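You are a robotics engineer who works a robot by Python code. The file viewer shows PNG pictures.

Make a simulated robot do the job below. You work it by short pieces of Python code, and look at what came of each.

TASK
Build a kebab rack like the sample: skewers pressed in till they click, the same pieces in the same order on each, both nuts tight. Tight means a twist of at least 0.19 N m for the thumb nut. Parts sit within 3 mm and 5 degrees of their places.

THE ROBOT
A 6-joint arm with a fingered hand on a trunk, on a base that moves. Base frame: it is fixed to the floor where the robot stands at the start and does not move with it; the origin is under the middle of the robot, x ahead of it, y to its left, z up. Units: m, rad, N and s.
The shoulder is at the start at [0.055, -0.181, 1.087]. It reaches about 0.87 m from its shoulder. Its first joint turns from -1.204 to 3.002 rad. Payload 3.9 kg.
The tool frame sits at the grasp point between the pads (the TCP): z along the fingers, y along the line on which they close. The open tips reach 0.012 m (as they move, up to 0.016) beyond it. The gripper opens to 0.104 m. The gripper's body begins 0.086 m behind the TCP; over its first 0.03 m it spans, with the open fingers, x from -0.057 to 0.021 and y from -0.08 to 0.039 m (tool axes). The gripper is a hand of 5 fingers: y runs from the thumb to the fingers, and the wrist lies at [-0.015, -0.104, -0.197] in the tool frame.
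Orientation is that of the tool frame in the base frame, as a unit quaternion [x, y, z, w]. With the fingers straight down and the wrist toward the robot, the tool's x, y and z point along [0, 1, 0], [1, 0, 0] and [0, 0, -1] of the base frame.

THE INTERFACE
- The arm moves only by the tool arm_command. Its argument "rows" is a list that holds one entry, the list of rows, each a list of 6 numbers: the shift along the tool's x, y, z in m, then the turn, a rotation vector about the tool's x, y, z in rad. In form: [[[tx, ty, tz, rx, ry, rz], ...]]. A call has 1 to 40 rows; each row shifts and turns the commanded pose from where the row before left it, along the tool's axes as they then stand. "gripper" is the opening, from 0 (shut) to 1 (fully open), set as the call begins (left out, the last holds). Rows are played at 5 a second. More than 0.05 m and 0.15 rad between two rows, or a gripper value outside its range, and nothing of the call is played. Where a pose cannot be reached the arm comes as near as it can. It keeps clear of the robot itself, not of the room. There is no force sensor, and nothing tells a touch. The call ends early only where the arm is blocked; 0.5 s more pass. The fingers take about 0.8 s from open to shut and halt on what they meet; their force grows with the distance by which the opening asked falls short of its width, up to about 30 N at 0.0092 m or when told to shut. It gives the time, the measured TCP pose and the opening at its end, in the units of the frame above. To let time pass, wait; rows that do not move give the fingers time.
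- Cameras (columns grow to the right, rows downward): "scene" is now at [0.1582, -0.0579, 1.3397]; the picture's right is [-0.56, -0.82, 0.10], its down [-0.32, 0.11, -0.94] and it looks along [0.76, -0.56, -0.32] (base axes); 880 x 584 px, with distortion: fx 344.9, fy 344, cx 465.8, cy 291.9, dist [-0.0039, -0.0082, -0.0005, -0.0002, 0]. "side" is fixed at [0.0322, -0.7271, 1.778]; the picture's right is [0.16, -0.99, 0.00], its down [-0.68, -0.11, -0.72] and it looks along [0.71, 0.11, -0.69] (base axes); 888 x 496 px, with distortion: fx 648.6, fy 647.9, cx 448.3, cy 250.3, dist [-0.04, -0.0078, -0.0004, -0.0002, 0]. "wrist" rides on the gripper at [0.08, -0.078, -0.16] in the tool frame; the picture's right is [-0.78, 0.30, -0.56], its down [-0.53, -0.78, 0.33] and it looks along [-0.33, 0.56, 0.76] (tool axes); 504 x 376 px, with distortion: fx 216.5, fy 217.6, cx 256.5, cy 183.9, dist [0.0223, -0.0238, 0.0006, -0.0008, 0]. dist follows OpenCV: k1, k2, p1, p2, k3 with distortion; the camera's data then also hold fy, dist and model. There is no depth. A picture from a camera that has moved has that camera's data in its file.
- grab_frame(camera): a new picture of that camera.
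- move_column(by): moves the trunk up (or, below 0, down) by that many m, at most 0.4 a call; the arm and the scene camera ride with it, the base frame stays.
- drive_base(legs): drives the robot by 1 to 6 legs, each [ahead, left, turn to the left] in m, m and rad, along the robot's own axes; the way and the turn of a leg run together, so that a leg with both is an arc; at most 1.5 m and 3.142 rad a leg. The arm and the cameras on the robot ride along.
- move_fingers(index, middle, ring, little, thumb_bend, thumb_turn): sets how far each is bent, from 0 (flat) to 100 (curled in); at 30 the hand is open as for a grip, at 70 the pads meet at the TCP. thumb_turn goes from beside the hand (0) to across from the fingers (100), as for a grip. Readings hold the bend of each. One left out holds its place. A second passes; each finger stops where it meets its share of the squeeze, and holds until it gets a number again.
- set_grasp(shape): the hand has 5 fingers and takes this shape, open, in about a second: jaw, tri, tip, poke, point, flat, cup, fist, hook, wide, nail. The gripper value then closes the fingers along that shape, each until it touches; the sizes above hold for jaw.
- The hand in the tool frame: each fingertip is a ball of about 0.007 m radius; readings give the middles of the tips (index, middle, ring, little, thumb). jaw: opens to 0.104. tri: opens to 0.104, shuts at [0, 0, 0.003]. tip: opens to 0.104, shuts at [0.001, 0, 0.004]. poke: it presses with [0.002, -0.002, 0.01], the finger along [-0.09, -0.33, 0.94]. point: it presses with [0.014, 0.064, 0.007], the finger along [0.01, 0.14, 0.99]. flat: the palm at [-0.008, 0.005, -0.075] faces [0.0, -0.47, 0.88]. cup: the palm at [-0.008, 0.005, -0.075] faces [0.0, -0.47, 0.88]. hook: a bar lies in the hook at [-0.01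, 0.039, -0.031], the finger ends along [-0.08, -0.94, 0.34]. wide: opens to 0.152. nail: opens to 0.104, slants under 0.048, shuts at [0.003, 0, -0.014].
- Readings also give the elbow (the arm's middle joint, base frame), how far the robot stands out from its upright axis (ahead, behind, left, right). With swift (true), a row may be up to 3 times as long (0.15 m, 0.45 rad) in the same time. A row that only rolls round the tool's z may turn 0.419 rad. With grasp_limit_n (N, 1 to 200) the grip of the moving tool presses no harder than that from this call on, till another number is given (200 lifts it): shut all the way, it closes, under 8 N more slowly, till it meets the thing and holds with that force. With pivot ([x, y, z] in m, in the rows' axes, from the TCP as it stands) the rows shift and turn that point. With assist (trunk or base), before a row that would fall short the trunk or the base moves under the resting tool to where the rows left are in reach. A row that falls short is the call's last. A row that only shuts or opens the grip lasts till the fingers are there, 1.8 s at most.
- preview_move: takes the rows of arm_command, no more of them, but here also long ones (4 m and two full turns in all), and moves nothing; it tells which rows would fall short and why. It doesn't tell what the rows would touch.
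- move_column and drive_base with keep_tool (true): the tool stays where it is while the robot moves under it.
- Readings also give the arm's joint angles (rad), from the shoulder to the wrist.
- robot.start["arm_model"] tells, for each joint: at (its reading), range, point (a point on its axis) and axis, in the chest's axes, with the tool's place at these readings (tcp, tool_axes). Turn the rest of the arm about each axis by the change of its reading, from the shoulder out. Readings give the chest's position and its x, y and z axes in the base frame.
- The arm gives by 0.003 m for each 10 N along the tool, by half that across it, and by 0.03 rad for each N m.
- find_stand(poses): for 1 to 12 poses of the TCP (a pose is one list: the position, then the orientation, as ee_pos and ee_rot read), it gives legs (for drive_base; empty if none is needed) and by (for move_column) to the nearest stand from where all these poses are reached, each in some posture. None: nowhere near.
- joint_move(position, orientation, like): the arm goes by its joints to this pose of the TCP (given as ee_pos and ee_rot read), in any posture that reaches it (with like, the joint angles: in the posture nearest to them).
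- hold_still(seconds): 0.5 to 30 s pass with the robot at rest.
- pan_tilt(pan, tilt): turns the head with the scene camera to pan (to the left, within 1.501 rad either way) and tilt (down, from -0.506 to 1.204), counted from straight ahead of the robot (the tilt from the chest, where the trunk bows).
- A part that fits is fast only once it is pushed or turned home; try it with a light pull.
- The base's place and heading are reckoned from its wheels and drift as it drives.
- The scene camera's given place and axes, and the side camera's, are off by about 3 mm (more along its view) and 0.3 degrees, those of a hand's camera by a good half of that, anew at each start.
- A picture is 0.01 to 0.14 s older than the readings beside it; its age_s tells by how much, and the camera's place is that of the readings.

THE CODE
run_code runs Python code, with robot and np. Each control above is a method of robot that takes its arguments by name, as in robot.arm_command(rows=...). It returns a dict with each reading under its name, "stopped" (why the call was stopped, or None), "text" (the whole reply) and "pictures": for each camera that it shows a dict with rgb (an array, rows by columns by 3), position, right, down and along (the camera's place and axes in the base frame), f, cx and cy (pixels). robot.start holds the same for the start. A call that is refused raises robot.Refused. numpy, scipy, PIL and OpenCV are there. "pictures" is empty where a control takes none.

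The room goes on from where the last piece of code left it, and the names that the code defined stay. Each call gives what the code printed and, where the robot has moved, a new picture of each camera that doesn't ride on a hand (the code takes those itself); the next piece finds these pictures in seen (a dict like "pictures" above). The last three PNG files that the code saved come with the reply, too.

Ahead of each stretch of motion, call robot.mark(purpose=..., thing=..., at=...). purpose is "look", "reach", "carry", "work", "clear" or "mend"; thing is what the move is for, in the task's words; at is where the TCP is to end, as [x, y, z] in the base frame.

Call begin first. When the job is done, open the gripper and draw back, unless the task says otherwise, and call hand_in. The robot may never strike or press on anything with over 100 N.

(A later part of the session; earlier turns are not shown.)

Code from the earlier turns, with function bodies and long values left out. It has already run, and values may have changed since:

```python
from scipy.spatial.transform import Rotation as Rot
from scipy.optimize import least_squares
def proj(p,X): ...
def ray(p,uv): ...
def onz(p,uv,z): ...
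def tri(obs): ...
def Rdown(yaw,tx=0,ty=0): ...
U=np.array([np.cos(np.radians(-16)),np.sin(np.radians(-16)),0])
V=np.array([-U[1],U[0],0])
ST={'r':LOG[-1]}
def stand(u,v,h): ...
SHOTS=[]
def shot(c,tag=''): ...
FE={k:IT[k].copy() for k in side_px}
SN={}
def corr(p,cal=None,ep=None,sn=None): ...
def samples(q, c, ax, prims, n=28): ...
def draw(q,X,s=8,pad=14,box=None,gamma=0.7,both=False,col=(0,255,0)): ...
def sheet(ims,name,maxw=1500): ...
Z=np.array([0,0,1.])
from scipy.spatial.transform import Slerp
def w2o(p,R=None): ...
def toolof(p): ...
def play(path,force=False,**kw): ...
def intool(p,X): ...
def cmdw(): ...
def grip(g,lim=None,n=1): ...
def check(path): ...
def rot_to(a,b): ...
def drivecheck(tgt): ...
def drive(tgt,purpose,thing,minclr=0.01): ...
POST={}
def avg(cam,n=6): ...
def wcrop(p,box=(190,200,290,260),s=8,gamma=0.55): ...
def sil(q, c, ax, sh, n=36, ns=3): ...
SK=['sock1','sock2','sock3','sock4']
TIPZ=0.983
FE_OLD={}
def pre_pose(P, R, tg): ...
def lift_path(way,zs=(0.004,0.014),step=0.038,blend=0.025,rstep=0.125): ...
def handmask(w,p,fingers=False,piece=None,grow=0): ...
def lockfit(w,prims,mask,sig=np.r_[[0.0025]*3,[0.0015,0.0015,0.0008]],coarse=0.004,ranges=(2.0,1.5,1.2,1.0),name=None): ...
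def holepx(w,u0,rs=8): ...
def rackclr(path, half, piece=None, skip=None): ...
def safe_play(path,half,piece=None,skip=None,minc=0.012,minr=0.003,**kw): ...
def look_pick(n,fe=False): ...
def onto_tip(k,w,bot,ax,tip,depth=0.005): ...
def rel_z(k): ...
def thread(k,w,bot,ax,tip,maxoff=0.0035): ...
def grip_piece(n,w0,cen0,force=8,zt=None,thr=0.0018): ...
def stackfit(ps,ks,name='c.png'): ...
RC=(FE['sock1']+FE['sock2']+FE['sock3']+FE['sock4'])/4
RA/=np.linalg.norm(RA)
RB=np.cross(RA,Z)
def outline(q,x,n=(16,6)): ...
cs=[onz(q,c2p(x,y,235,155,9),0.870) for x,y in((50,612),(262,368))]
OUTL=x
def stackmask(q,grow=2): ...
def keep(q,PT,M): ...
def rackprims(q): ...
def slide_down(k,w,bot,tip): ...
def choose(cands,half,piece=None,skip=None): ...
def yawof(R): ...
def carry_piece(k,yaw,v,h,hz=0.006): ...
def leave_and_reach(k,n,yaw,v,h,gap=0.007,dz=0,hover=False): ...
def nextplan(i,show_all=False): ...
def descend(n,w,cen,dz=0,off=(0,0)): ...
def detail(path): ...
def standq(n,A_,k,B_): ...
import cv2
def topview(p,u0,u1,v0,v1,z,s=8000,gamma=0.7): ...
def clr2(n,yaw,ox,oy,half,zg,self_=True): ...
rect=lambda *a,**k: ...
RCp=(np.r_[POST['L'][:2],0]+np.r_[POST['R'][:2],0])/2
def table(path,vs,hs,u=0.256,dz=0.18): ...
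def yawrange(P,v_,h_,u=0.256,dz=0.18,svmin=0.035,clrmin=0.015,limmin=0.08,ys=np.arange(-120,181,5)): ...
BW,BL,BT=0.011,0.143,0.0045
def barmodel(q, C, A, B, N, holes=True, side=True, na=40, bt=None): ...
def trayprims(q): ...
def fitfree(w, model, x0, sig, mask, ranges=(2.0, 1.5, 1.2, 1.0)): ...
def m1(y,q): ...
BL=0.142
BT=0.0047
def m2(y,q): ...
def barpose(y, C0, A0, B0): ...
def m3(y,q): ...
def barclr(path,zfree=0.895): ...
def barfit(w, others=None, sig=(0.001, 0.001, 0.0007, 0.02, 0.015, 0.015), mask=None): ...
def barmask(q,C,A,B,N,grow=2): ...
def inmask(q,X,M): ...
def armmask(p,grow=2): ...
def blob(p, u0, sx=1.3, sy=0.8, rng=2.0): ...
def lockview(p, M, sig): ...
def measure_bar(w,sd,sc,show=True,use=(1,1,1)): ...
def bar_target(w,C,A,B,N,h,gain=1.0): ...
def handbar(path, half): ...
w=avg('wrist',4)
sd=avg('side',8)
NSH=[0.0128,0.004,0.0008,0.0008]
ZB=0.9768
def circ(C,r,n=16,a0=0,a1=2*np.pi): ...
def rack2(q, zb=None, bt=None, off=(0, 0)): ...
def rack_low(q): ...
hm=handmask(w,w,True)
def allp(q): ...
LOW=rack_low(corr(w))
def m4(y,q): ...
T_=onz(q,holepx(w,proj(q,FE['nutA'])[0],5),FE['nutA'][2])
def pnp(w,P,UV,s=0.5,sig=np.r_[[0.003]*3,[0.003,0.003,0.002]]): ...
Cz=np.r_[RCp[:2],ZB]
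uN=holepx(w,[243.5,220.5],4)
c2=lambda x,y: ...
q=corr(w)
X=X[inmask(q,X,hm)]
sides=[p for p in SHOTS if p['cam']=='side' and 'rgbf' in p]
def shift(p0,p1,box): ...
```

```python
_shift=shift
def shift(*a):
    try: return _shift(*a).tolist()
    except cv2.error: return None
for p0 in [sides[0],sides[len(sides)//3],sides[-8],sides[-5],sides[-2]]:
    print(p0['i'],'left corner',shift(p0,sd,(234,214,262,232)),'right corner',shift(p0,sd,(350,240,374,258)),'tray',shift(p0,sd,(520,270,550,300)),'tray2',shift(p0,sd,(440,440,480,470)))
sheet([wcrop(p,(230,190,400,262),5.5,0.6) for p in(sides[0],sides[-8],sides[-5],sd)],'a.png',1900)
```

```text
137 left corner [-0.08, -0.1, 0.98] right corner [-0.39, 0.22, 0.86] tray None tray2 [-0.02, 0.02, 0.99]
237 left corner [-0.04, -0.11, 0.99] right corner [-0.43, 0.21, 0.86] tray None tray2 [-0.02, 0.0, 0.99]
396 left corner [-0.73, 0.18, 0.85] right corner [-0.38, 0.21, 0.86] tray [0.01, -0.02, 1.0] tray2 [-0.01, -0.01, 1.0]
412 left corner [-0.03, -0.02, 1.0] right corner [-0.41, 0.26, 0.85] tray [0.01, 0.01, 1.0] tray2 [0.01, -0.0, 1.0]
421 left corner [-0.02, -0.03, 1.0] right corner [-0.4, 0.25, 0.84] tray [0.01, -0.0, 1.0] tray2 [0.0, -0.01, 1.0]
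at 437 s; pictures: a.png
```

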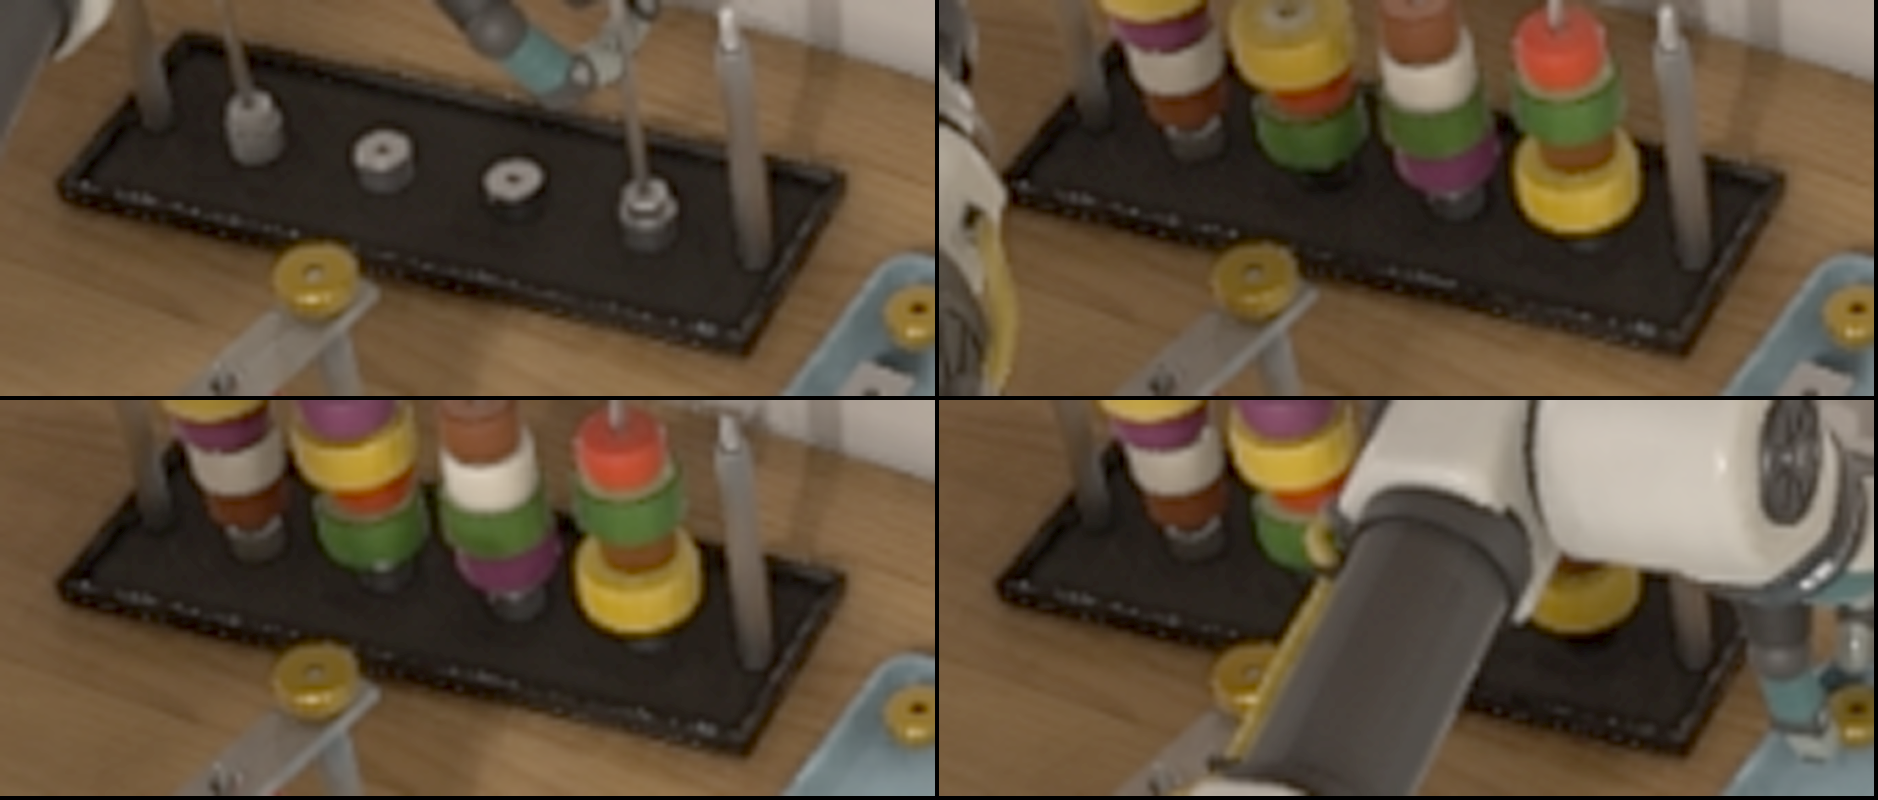

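```python
def nutpx(w,guess):
    q=corr(w);return holepx(w,proj(q,guess)[0],5)
SN.pop(w['i'],None);q=corr(w);tp,tR=toolof(w);o,d=ray(q,uN);o=(o-tp)@tR;d=d@tR;zt=0.8941-0.878;Tn=o+d*(zt-o[2])/d[2];print('nut in tool',(Tn*1e3).round(1),'cmd z',cmdw()[0][2])
cp,cR=cmdw();e=Tn-np.array([0.0002,0.0047,0.0083]);print(e*1e3)
P1=cp+cR@e;dy=cR[:,1]*[1,1,0]
pts=[cp+(P1-cp)*[0.9,0.9,0.3],cp+(P1-cp)*[1,1,0.7],P1,P1,P1-0.003*dy,P1-0.008*dy,P1-0.012*dy]
path=[w2o(p_,cR) for p_ in pts];robot.mark(purpose='work',thing='thumb nut',at=[float(a_) for a_ in path[-1][0]])
r=play(path);print(r['fingertips'])
w=avg('wrist',3);sd=avg('side',5)
sheet([wcrop(w,(190,160,320,290),7,0.6),wcrop(sd,(365,215,435,280),13,0.7)],'a.png',1900)
```

```text
nut in tool [ 2.2  7.1 16.1] cmd z 0.8946272338214768
[1.9582 2.3726 7.8   ]
t=438.9 rows=7 {'err': 0.0, 'sv': 0.055, 'clr': 0.042, 'lim': 0.76, 'dq': 0.07} world [ 0.9367 -0.4667  0.8885] err mm [-1.6  0.3  1.7] mrad [-1. -6. -5.] w 0.0307
[[0.0095, 0.0224, 0.0038], [-0.0089, 0.0232, 0.0036], [-0.0255, -0.0072, -0.0562], [-0.0364, -0.0074, -0.0624], [-0.0005, -0.0244, 0.0021]]
at 439 s; pictures: scene, side, a.png
```

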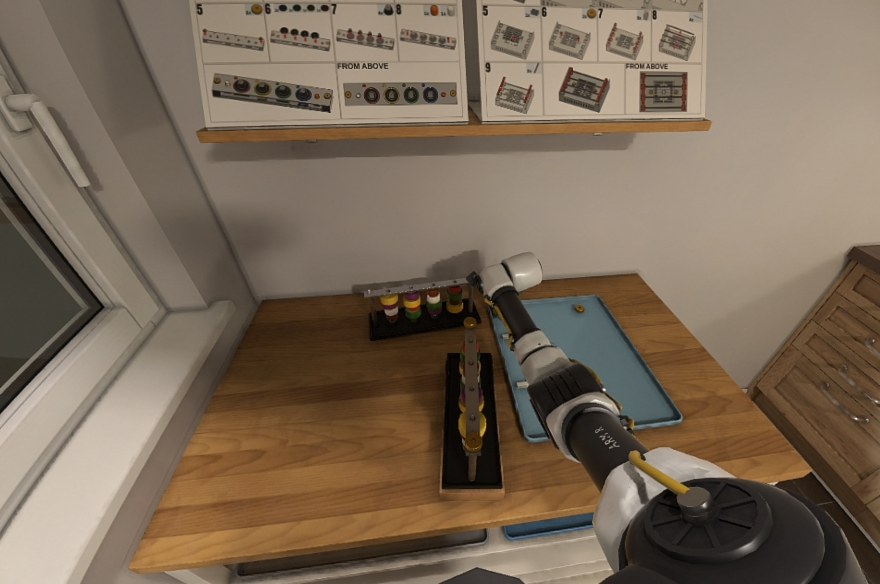

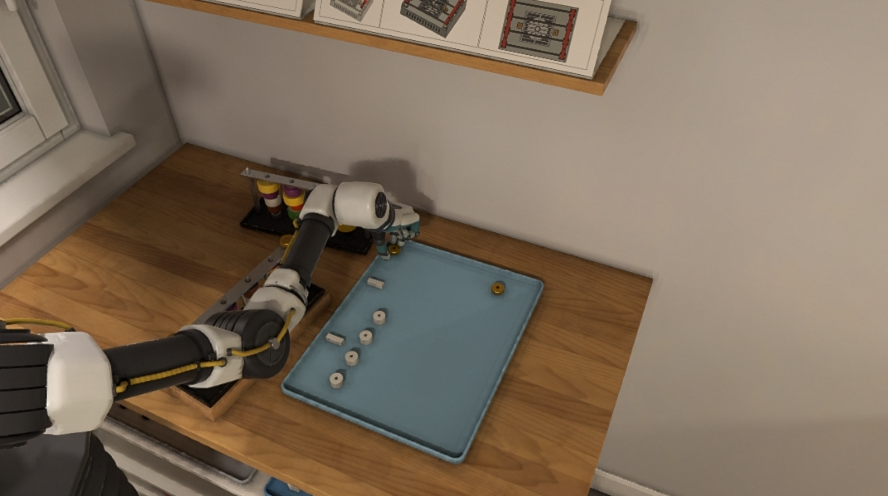

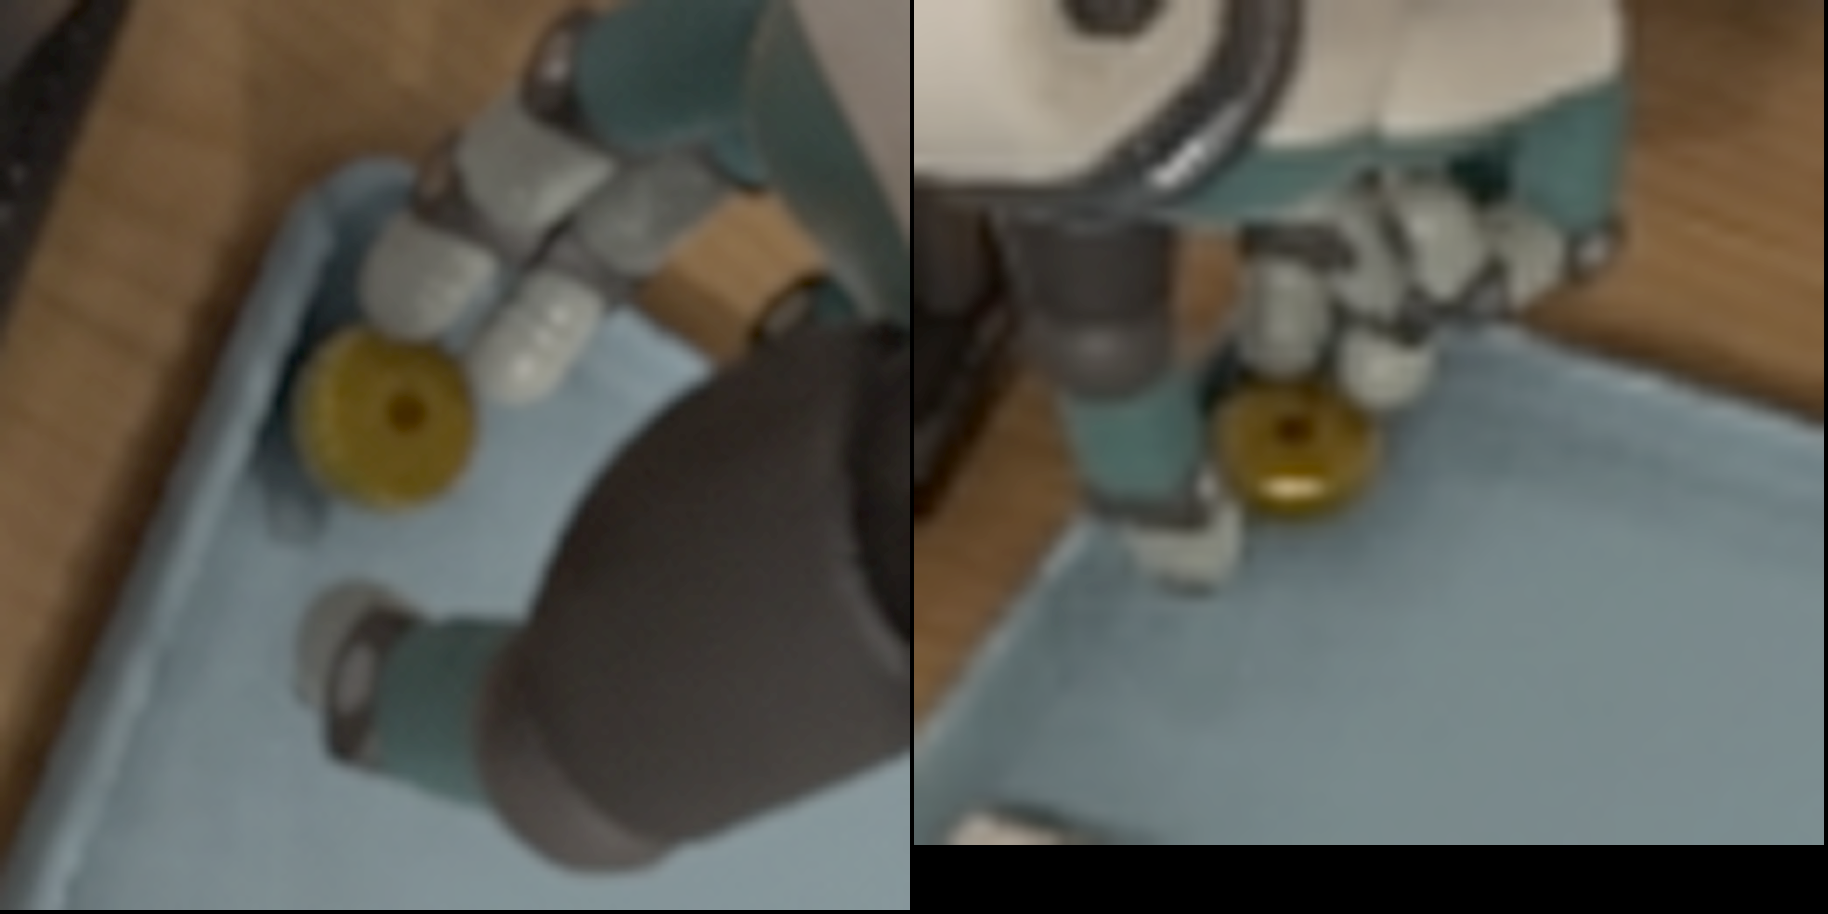

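```python
qs=corr(sd);us_,amp=blob(sd,[365+(1294-914+.5)/13-.5,215+430.5/13-.5]);Ns=onz(qs,us_,0.878)
s0=[p for p in sides if p['i']==421][0];u0_,_=blob(s0,proj(qs,FE['nutA'])[0]);N0=onz(qs,u0_,0.878);print('side: moved u,v',(Ns-N0)@U*1e3,(Ns-N0)@V*1e3,'bias',(N0-FE['nutA'])*1e3)
NA=FE['nutA']+Ns-N0
def nut_ray(w,u0):
    uh=holepx(w,u0,4);q=corr(w);tp,tR=toolof(w);o,d=ray(q,uh);o=(o-tp)@tR;d=d@tR;return (lambda z:o+d*(z-o[2])/d[2]),uh
f_,uh=nut_ray(w,[190+406/7,160+412/7])
for z_ in(0.007,0.008,0.009,0.010,0.011):
    h_=z_-0.0037;c_=f_(z_);print(z_,(c_*1e3).round(1),'gap to tips',[round((np.hypot(np.hypot(c_[0]-t_[0],c_[1]-t_[1])-0.0128,h_)-0.0072)*1e3,2) for t_ in r['fingertips'][:2]])
tp,tR=toolof(w);print('by map',((NA-tp)@tR*1e3).round(1),'cmd z',cmdw()[0][2])
```

```text
side: moved u,v -7.827221234637172 2.2315043271661525 bias [ 0.1176  0.3101 -0.0272]
0.007 [2.7 6.7 7. ] gap to tips [np.float64(-1.76), np.float64(0.92)]
0.008 [2.3 7.2 8. ] gap to tips [np.float64(-1.29), np.float64(0.8)]
0.009 [1.8 7.7 9. ] gap to tips [np.float64(-0.67), np.float64(0.85)]
0.01 [ 1.3  8.2 10. ] gap to tips [np.float64(0.05), np.float64(1.09)]
0.011 [ 0.9  8.7 11. ] gap to tips [np.float64(0.85), np.float64(1.48)]
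by map [0.1 8.3 9.8] cmd z 0.8868272338214768
at 439 s; pictures: none, as the robot has not moved
```

```python
FE['nutA']=NA;cp,cR=cmdw();e=np.array([0.0012,0.0083,0.0100])-np.array([0.0010,0.0034,0.0010]);P1=cp+cR@e
pts=[cp+(P1-cp)*[0.8,0.8,0.05],cp+(P1-cp)*[1,1,0.35],cp+(P1-cp)*[1,1,0.75],P1,P1]
path=[w2o(p_,cR) for p_ in pts];robot.mark(purpose='reach',thing='thumb nut',at=[float(a_) for a_ in path[-1][0]])
r=play(path);print(r['fingertips'])
w=avg('wrist',3);sd=avg('side',5);qs=corr(sd);us_,amp=blob(sd,proj(qs,NA)[0]);print('side',(onz(qs,us_,0.878)-NA)*1e3,amp)
f_,uh=nut_ray(w,proj(corr(w),NA)[0]);tp,tR=toolof(w);print('by map',((NA-tp)@tR*1e3).round(1),'ray',[(f_(z_)*1e3).round(1) for z_ in(0,.001,.002)],'cmd z',cmdw()[0][2])
sheet([wcrop(w,(190,160,320,290),7,0.6),wcrop(sd,(365,215,435,280),13,0.7)],'a.png',1900)
```

```text
t=440.0 rows=5 {'err': 0.0, 'sv': 0.06, 'clr': 0.033, 'lim': 0.81, 'dq': 0.08} world [ 0.9412 -0.4699  0.8785] err mm [-1.9 -1.7  0.7] mrad [ 1. -4. -5.] w 0.0307
[[0.0095, 0.0224, 0.0038], [-0.0089, 0.0232, 0.0036], [-0.0255, -0.0072, -0.0562], [-0.0364, -0.0074, -0.0624], [-0.0005, -0.0244, 0.0021]]
side [ 0.2505  0.1086 -0.0272] 34.02612700512664
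by map [1.7 1.9 1.9] ray [array([2.3, 3.3, 0. ]), array([1.8, 3.8, 1. ]), array([1.4, 4.3, 2. ])] cmd z 0.8778272338214768
at 440 s; pictures: scene, side, a.png
```

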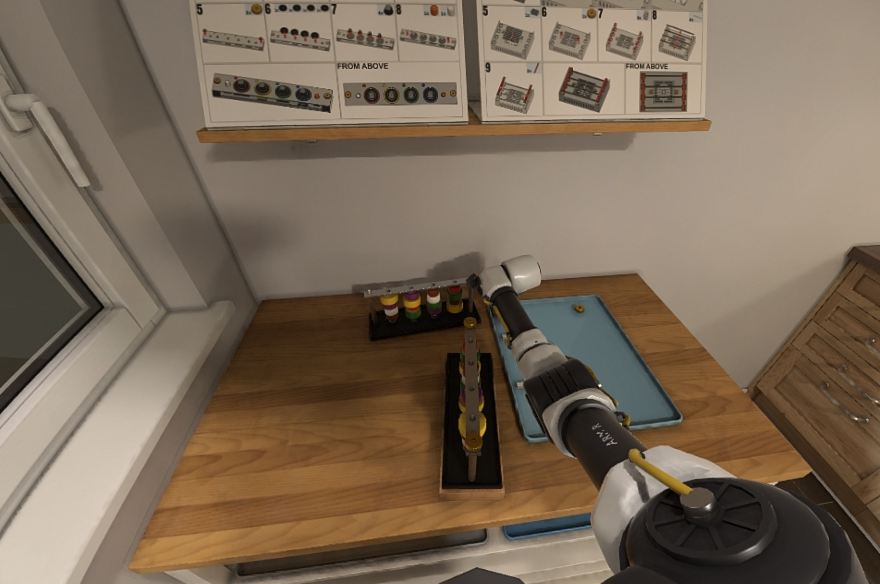

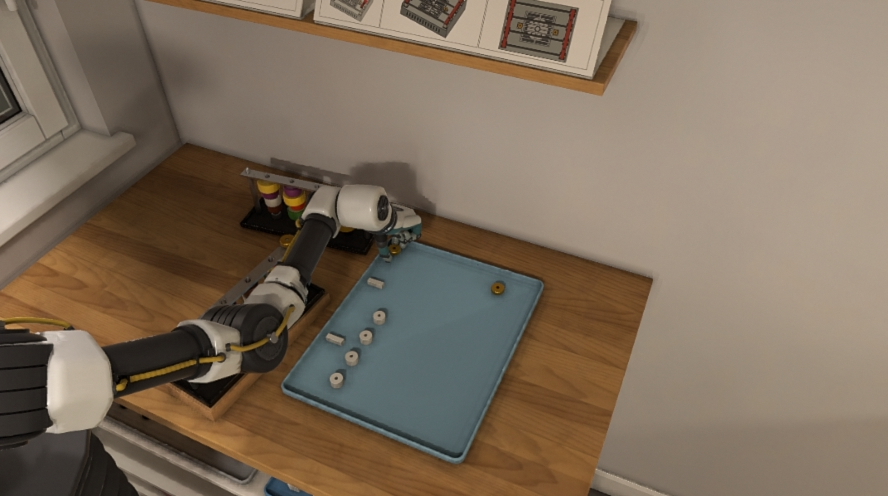

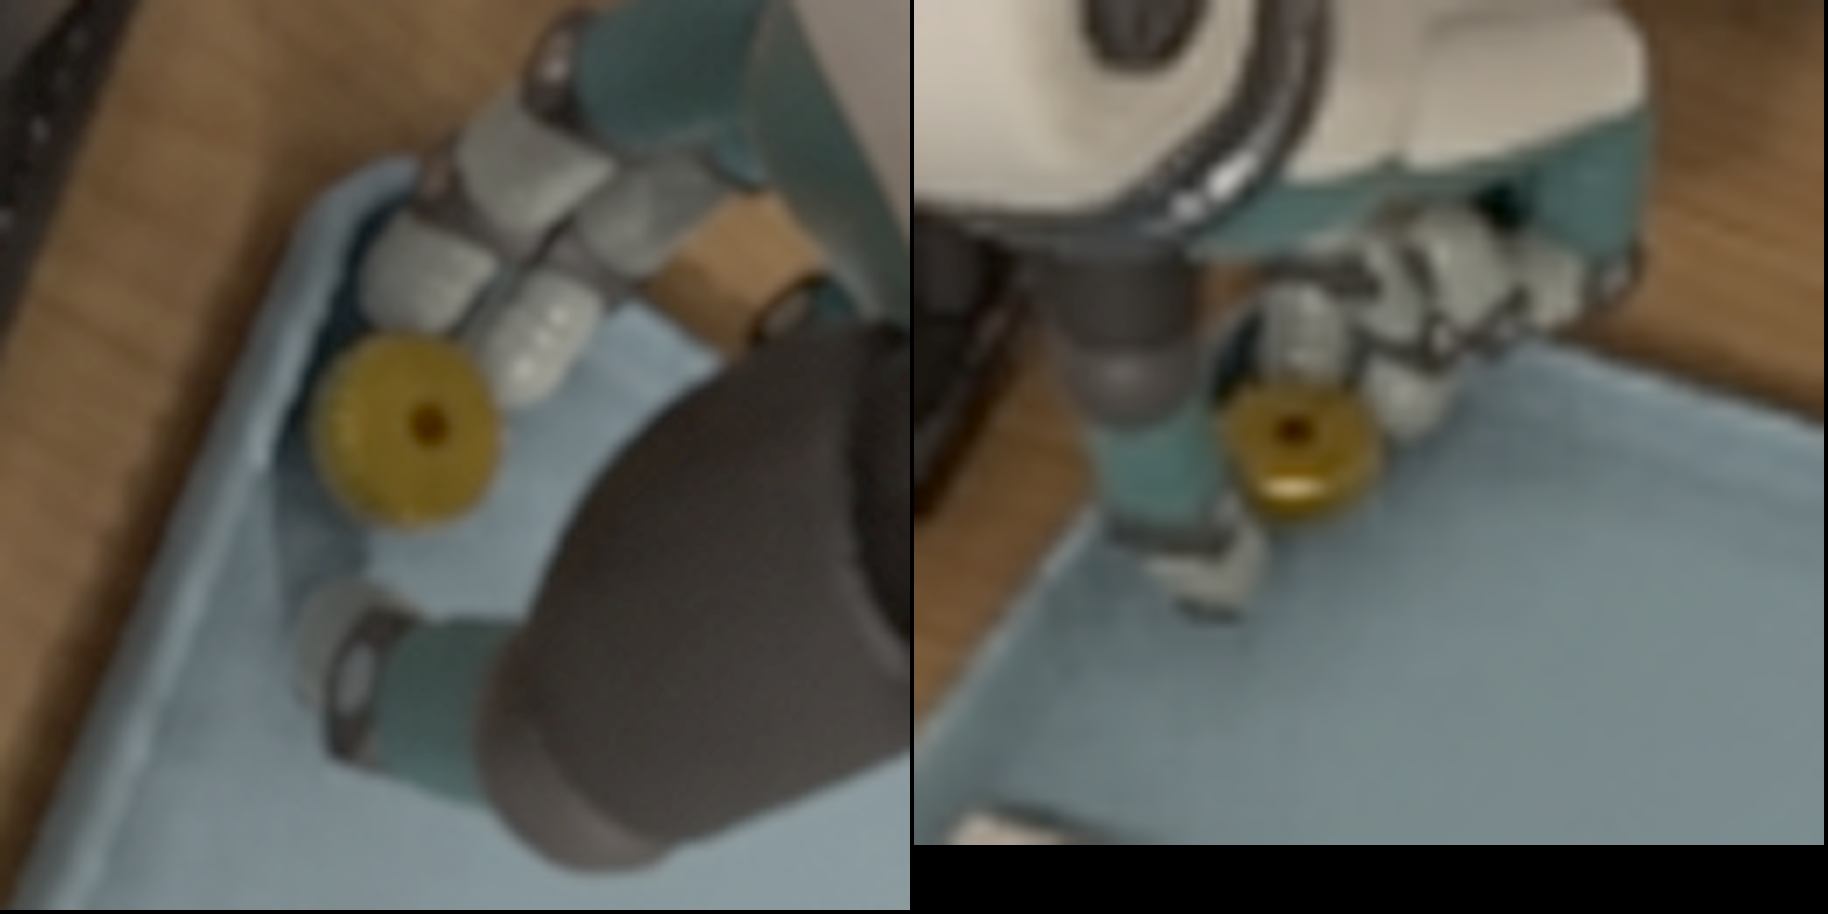

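```python
r=grip(0,8)
wg=avg('wrist',4);sd=avg('side',5);qs=corr(sd);us_,amp=blob(sd,proj(qs,NA-0.004*U)[0]);Ng=onz(qs,us_,0.878);print('side',(Ng-NA)@U*1e3,(Ng-NA)@V*1e3,amp)
f_,uh=nut_ray(wg,proj(corr(wg),toolof(wg)[0]+toolof(wg)[1]@[0,-0.001,0.001])[0]);tp,tR=toolof(wg);print('by map',((Ng-tp)@tR*1e3).round(1),'ray',[(f_(z_)*1e3).round(1) for z_ in(0,.001,.002)],uh)
sheet([wcrop(wg,(190,160,320,290),7,0.6),wcrop(sd,(365,215,435,280),13,0.7)],'a.png',1900)
```

```text
t 441.3 w 0.0185 [63.0, 64.0, 98.0, 99.0, 63.0, 100.0] [[0.0089, 0.0166, 0.0045], [-0.0088, 0.0148, 0.0042], [-0.0254, -0.0074, -0.0598], [-0.0354, -0.0071, -0.0669], [0.0001, -0.0172, 0.0029]]
side -4.145538432376418 0.327689585925516 28.308995702471762
by map [ 2.3 -2.1  1.9] ray [array([ 1.9, -0.5,  0. ]), array([ 1.4, -0. ,  1. ]), array([0.9, 0.4, 2. ])] [249.8865 224.2507]
at 441 s; pictures: scene, side, a.png
```

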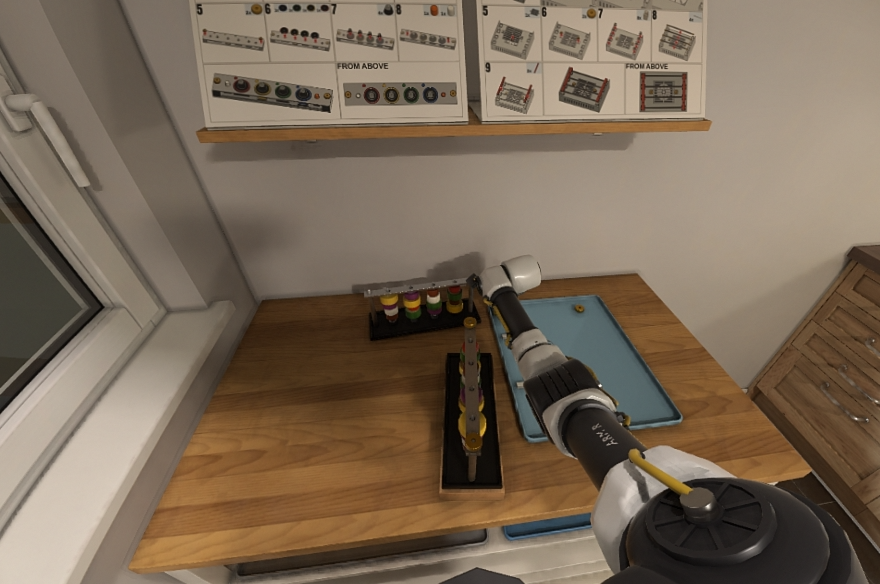

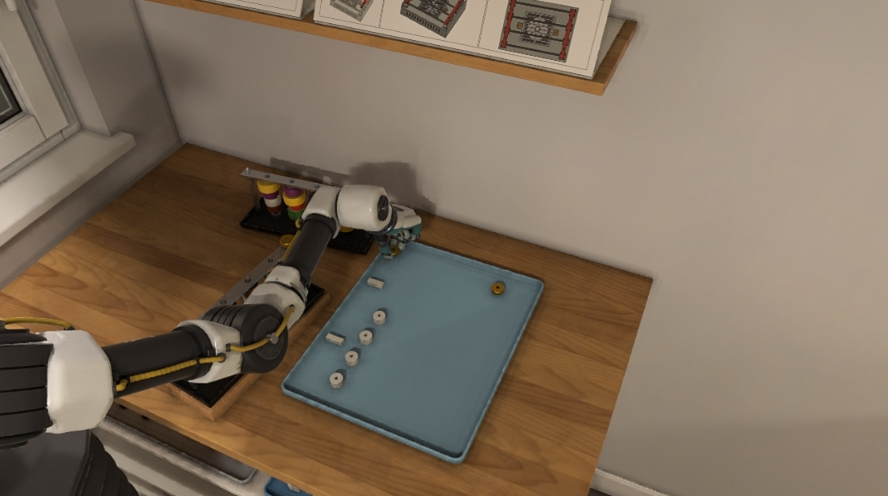

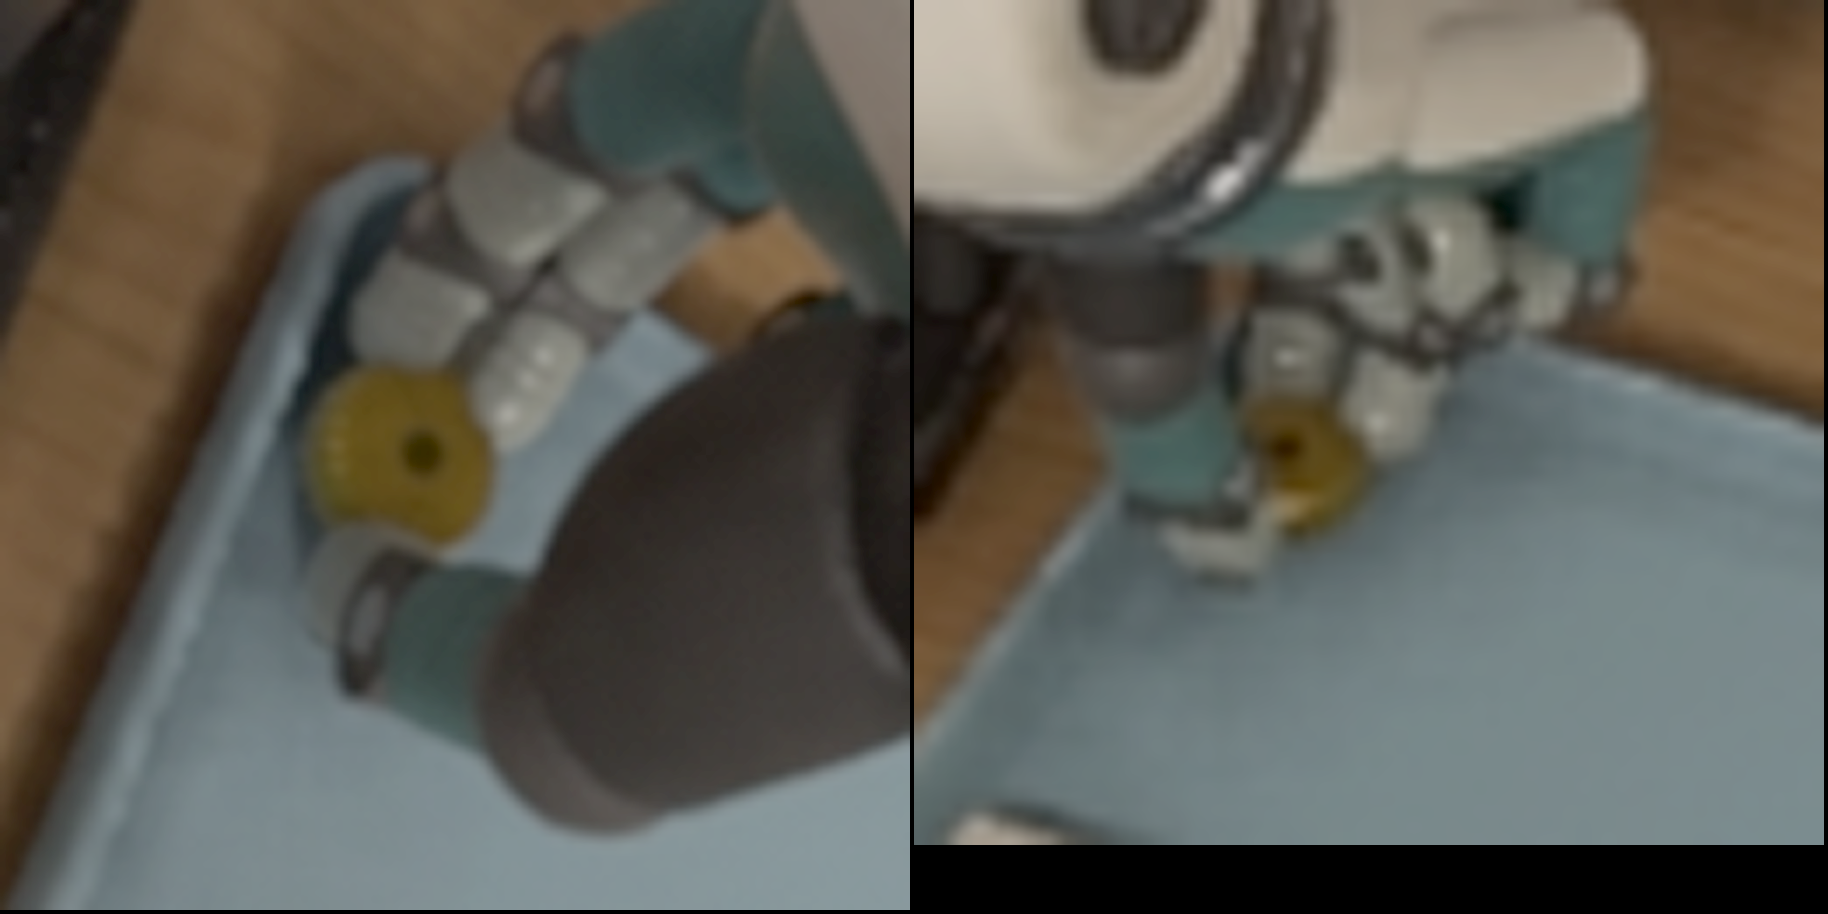

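```python
NUT=dict(top=f_(0.0012),ax=Z@tR,uh=uh,wg=wg,width=r['gripper_width']);print(NUT['top'],NUT['ax'])
sc=shot('scene');q=corr(sc)
for nm,uv,z_ in(('table far left',(258,300),0.862),('table near left',(131,570),0.862),('sill far',(232,303),0.9),('sill near',(0,565),0.9),('sill far',(232,303),1.0),('sill near',(0,565),1.0)):
    P_=onz(q,np.array(uv,float),z_);print(nm,z_,round(P_@U,3),round(P_@V,3))
qs=corr(sd);Ps=tri([(q,np.array([232.,303])),(qs,np.array([135.,137]))]);print('sill corner',Ps if not isinstance(Ps,tuple) else Ps)
print({k_:v_ for k_,v_ in r.items() if 'stand' in k_ or 'out' in k_ or 'turn' in k_})
for v_ in(0.10,0.125,0.15):
    print(f'{v_:5.3f}',' | '.join(f"{h_}:{b_[1]:4d}..{b_[2]:4d}" for h_ in(34,36,38,40,42,44) for b_ in[yawrange(np.r_[POST['L'][:2],0.992],v_,h_,u=0.257,svmin=0.04,clrmin=0.018,ys=np.arange(-120,100,3))]))
```

```text
[0.0013 0.0001 0.0012] [ 0.0006  0.0046 -1.    ]
table far left 0.862 1.174 0.482
table near left 0.862 0.537 0.457
sill far 0.9 1.118 0.517
sill near 0.9 0.539 0.631
sill far 1.0 0.989 0.428
sill near 1.0 0.506 0.523
sill corner (array([1.1173, 0.1553, 0.9676]), [array([-0.04, -0.08]), array([0.01, 0.1 ])])
{"joints allow a turn about the tool's z of": [0.873, -0.524], 'stands out': [0.648, 0.308, 0.284, 0.596]}
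0.100 34: -60..  45 | 36: -63..  48 | 38: -66..  51 | 40: -69..  54 | 42: -72..  57 | 44: -75..  -3
0.125 34: -63..  45 | 36: -69..  48 | 38: -72..  51 | 40: -75..  54 | 42: -78..  57 | 44: -81..  -6
0.150 34: -69..  48 | 36: -72..  51 | 38: -75..  51 | 40: -78..  54 | 42: -81..  57 | 44: -84..  -6
at 441 s; pictures: none, as the robot has not moved
```

```python
tg=stand(0.256,0.11,40);Y0=50;R=rot_to(Rdown(Y0)@NUT['ax'],Z)@Rdown(Y0);Ph=np.r_[POST['L'][:2],0.9875+0.018+0.012]-R@NUT['top'];P1,R1=pre_pose(Ph,R,tg);cp,cR=cmdw()
print(Ph,P1@U,P1@V,yawof(R1))
C=[]
for f in(0.15,0.3,0.45):
    C.append(lift_path([(cp+[0,0,0.06],cR),(np.r_[cp[:2]+0.01*V[:2],1.018],Slerp([0,1],Rot.from_matrix(np.array([cR,R1])))(f).as_matrix()),(P1,R1)],zs=(0.004,0.014),step=0.038,blend=0.02));print(len(C[-1]),check(C[-1]),min(handbar(C[-1],0.018)),rackclr(C[-1],0.018,0.013))
path=choose(C,0.018,0.013);robot.mark(purpose='carry',thing='thumb nut',at=[float(a_) for a_ in w2o(Ph-[0,0,0.02])])
assert min(handbar(path,0.018))>8
r=safe_play(path,0.018,0.013);print(drivecheck(tg)[0],np.round(drivecheck(tg)[1][::4],3))
```

```text
[ 1.0238 -0.1527  1.0187] 1.018598871412491 -0.1396970148484985 37.67030597364855
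14 {'err': 0.0, 'sv': 0.044, 'clr': 0.037, 'lim': 0.51, 'dq': 0.13} 31.4 0.026
13 {'err': 0.0, 'sv': 0.044, 'clr': 0.037, 'lim': 0.51, 'dq': 0.12} 31.4 0.026
13 {'err': 0.0, 'sv': 0.044, 'clr': 0.037, 'lim': 0.51, 'dq': 0.13} 31.3 0.026
rack gap 0.026 t=444.4 rows=13 {'err': 0.0, 'sv': 0.044, 'clr': 0.037, 'lim': 0.51, 'dq': 0.12} world [ 0.9398 -0.4153  1.02  ] err mm [-0.8 -0.2  1.3] mrad [2. 1. 0.] w 0.0183
0.037 [[ 0.939 -0.414  1.022]
 [ 0.966 -0.34   1.022]
 [ 0.99  -0.266  1.022]
 [ 1.012 -0.19   1.022]]
at 444 s; pictures: scene, side
```

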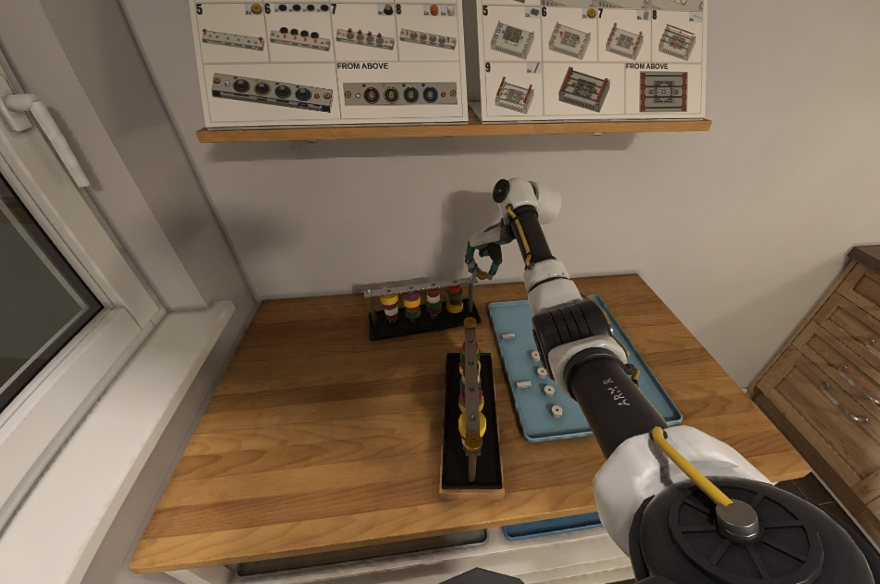

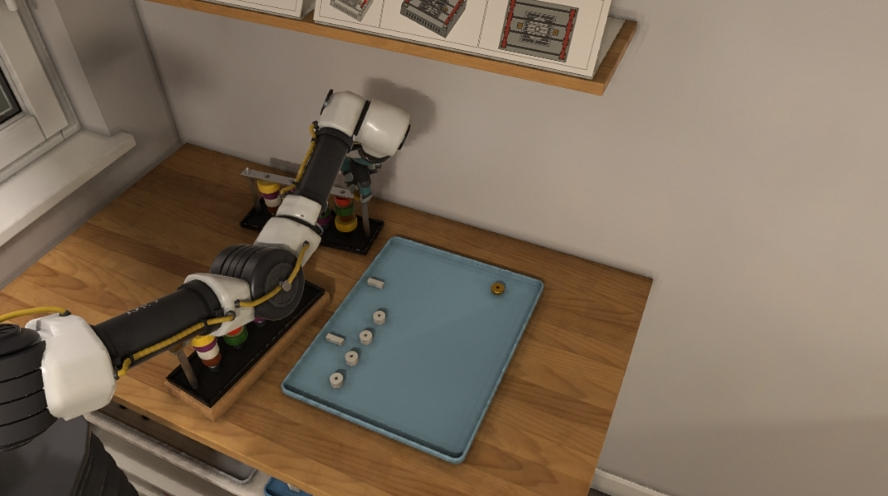

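```python
for k_ in ['nutA','bar1','bar3','bar4','bar5','bar6']: FE_OLD[k_]=FE.pop(k_)
sc=drive(tg,'carry','thumb nut');r=ST['r'];print(r['gripper_width'],r["joints allow a turn about the tool's z of"])
w=avg('wrist',4);sd=avg('side',8);sc=avg('scene',6)
cs=proj(corr(sc),np.r_[POST['L'][:2],0.99])[0].astype(int)
sheet([wcrop(w,(80,40,400,376),2.8,0.6),wcrop(sd,(215,130,295,200),11,0.7)],'a.png',1900);sheet([wcrop(sc,(cs[0]-40,cs[1]-45,cs[0]+50,cs[1]+30),11,0.7),wcrop(w,(200,180,300,280),8,0.6)],'b.png',1900)
```

```text
shot 433: n=4 med=0.06 sn [-0.2 -0.2  0.  -0.  -0.   0. ] ep [ 1.5 -0.  -0.9] out []
t=446.2 drive [0.057 0.094 0.215] clr 0.037 base u,v,h 0.2509 0.1084 40.01 tcp [ 1.0218 -0.1561  1.0199]
Traceback (most recent call last):
  File "code245", line 2, in <module>
    sc=drive(tg,'carry','thumb nut');r=ST['r'];print(r['gripper_width'],r["joints allow a turn about the tool's z of"])
                                                                        ~^^^^^^^^^^^^^^^^^^^^^^^^^^^^^^^^^^^^^^^^^^^^^
KeyError: "joints allow a turn about the tool's z of"
at 446 s; pictures: scene, side
```

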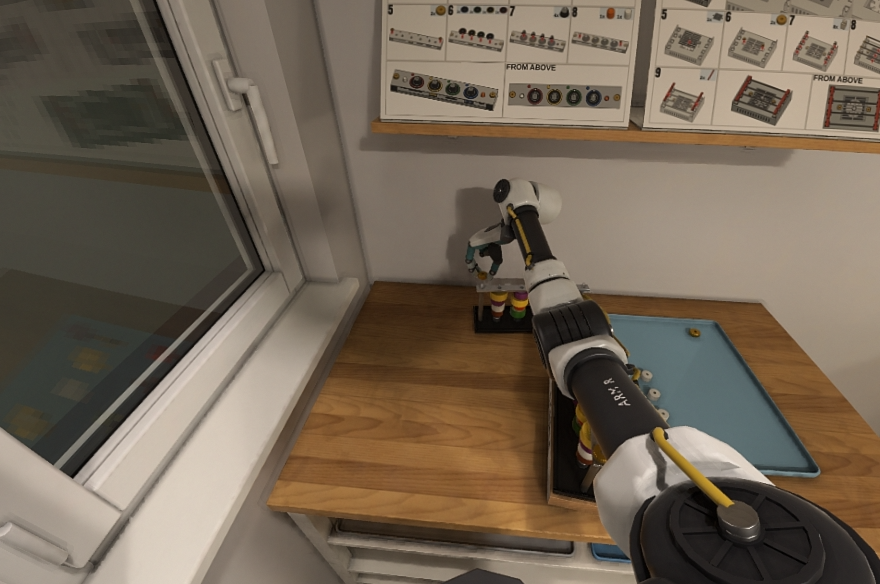

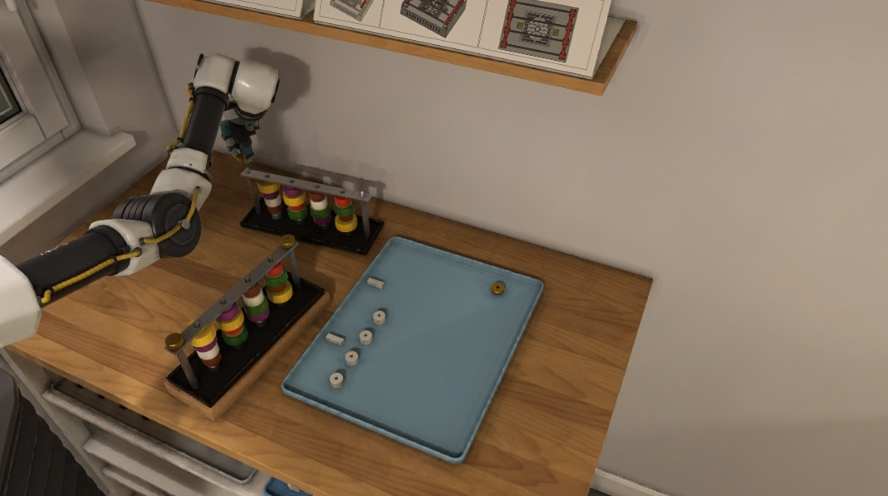

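```python
r=ST['r'];print(r['gripper_width'],r['fingertips'])
w=avg('wrist',4);sd=avg('side',8);sc=avg('scene',6)
cs=proj(corr(sc),np.r_[POST['L'][:2],0.99])[0].astype(int)
sheet([wcrop(w,(80,40,400,376),2.8,0.6),wcrop(sd,(215,130,295,200),11,0.7)],'a.png',1900);sheet([wcrop(sc,(cs[0]-40,cs[1]-45,cs[0]+50,cs[1]+30),11,0.7),wcrop(w,(200,180,300,280),8,0.6)],'b.png',1900)
```

```text
0.0183 [[0.008, 0.0162, 0.0042], [-0.0088, 0.0148, 0.0042], [-0.0251, -0.0051, -0.0653], [-0.0372, -0.007, -0.0715], [0.0001, -0.0172, 0.0029]]
at 446 s; pictures: a.png, b.png
```

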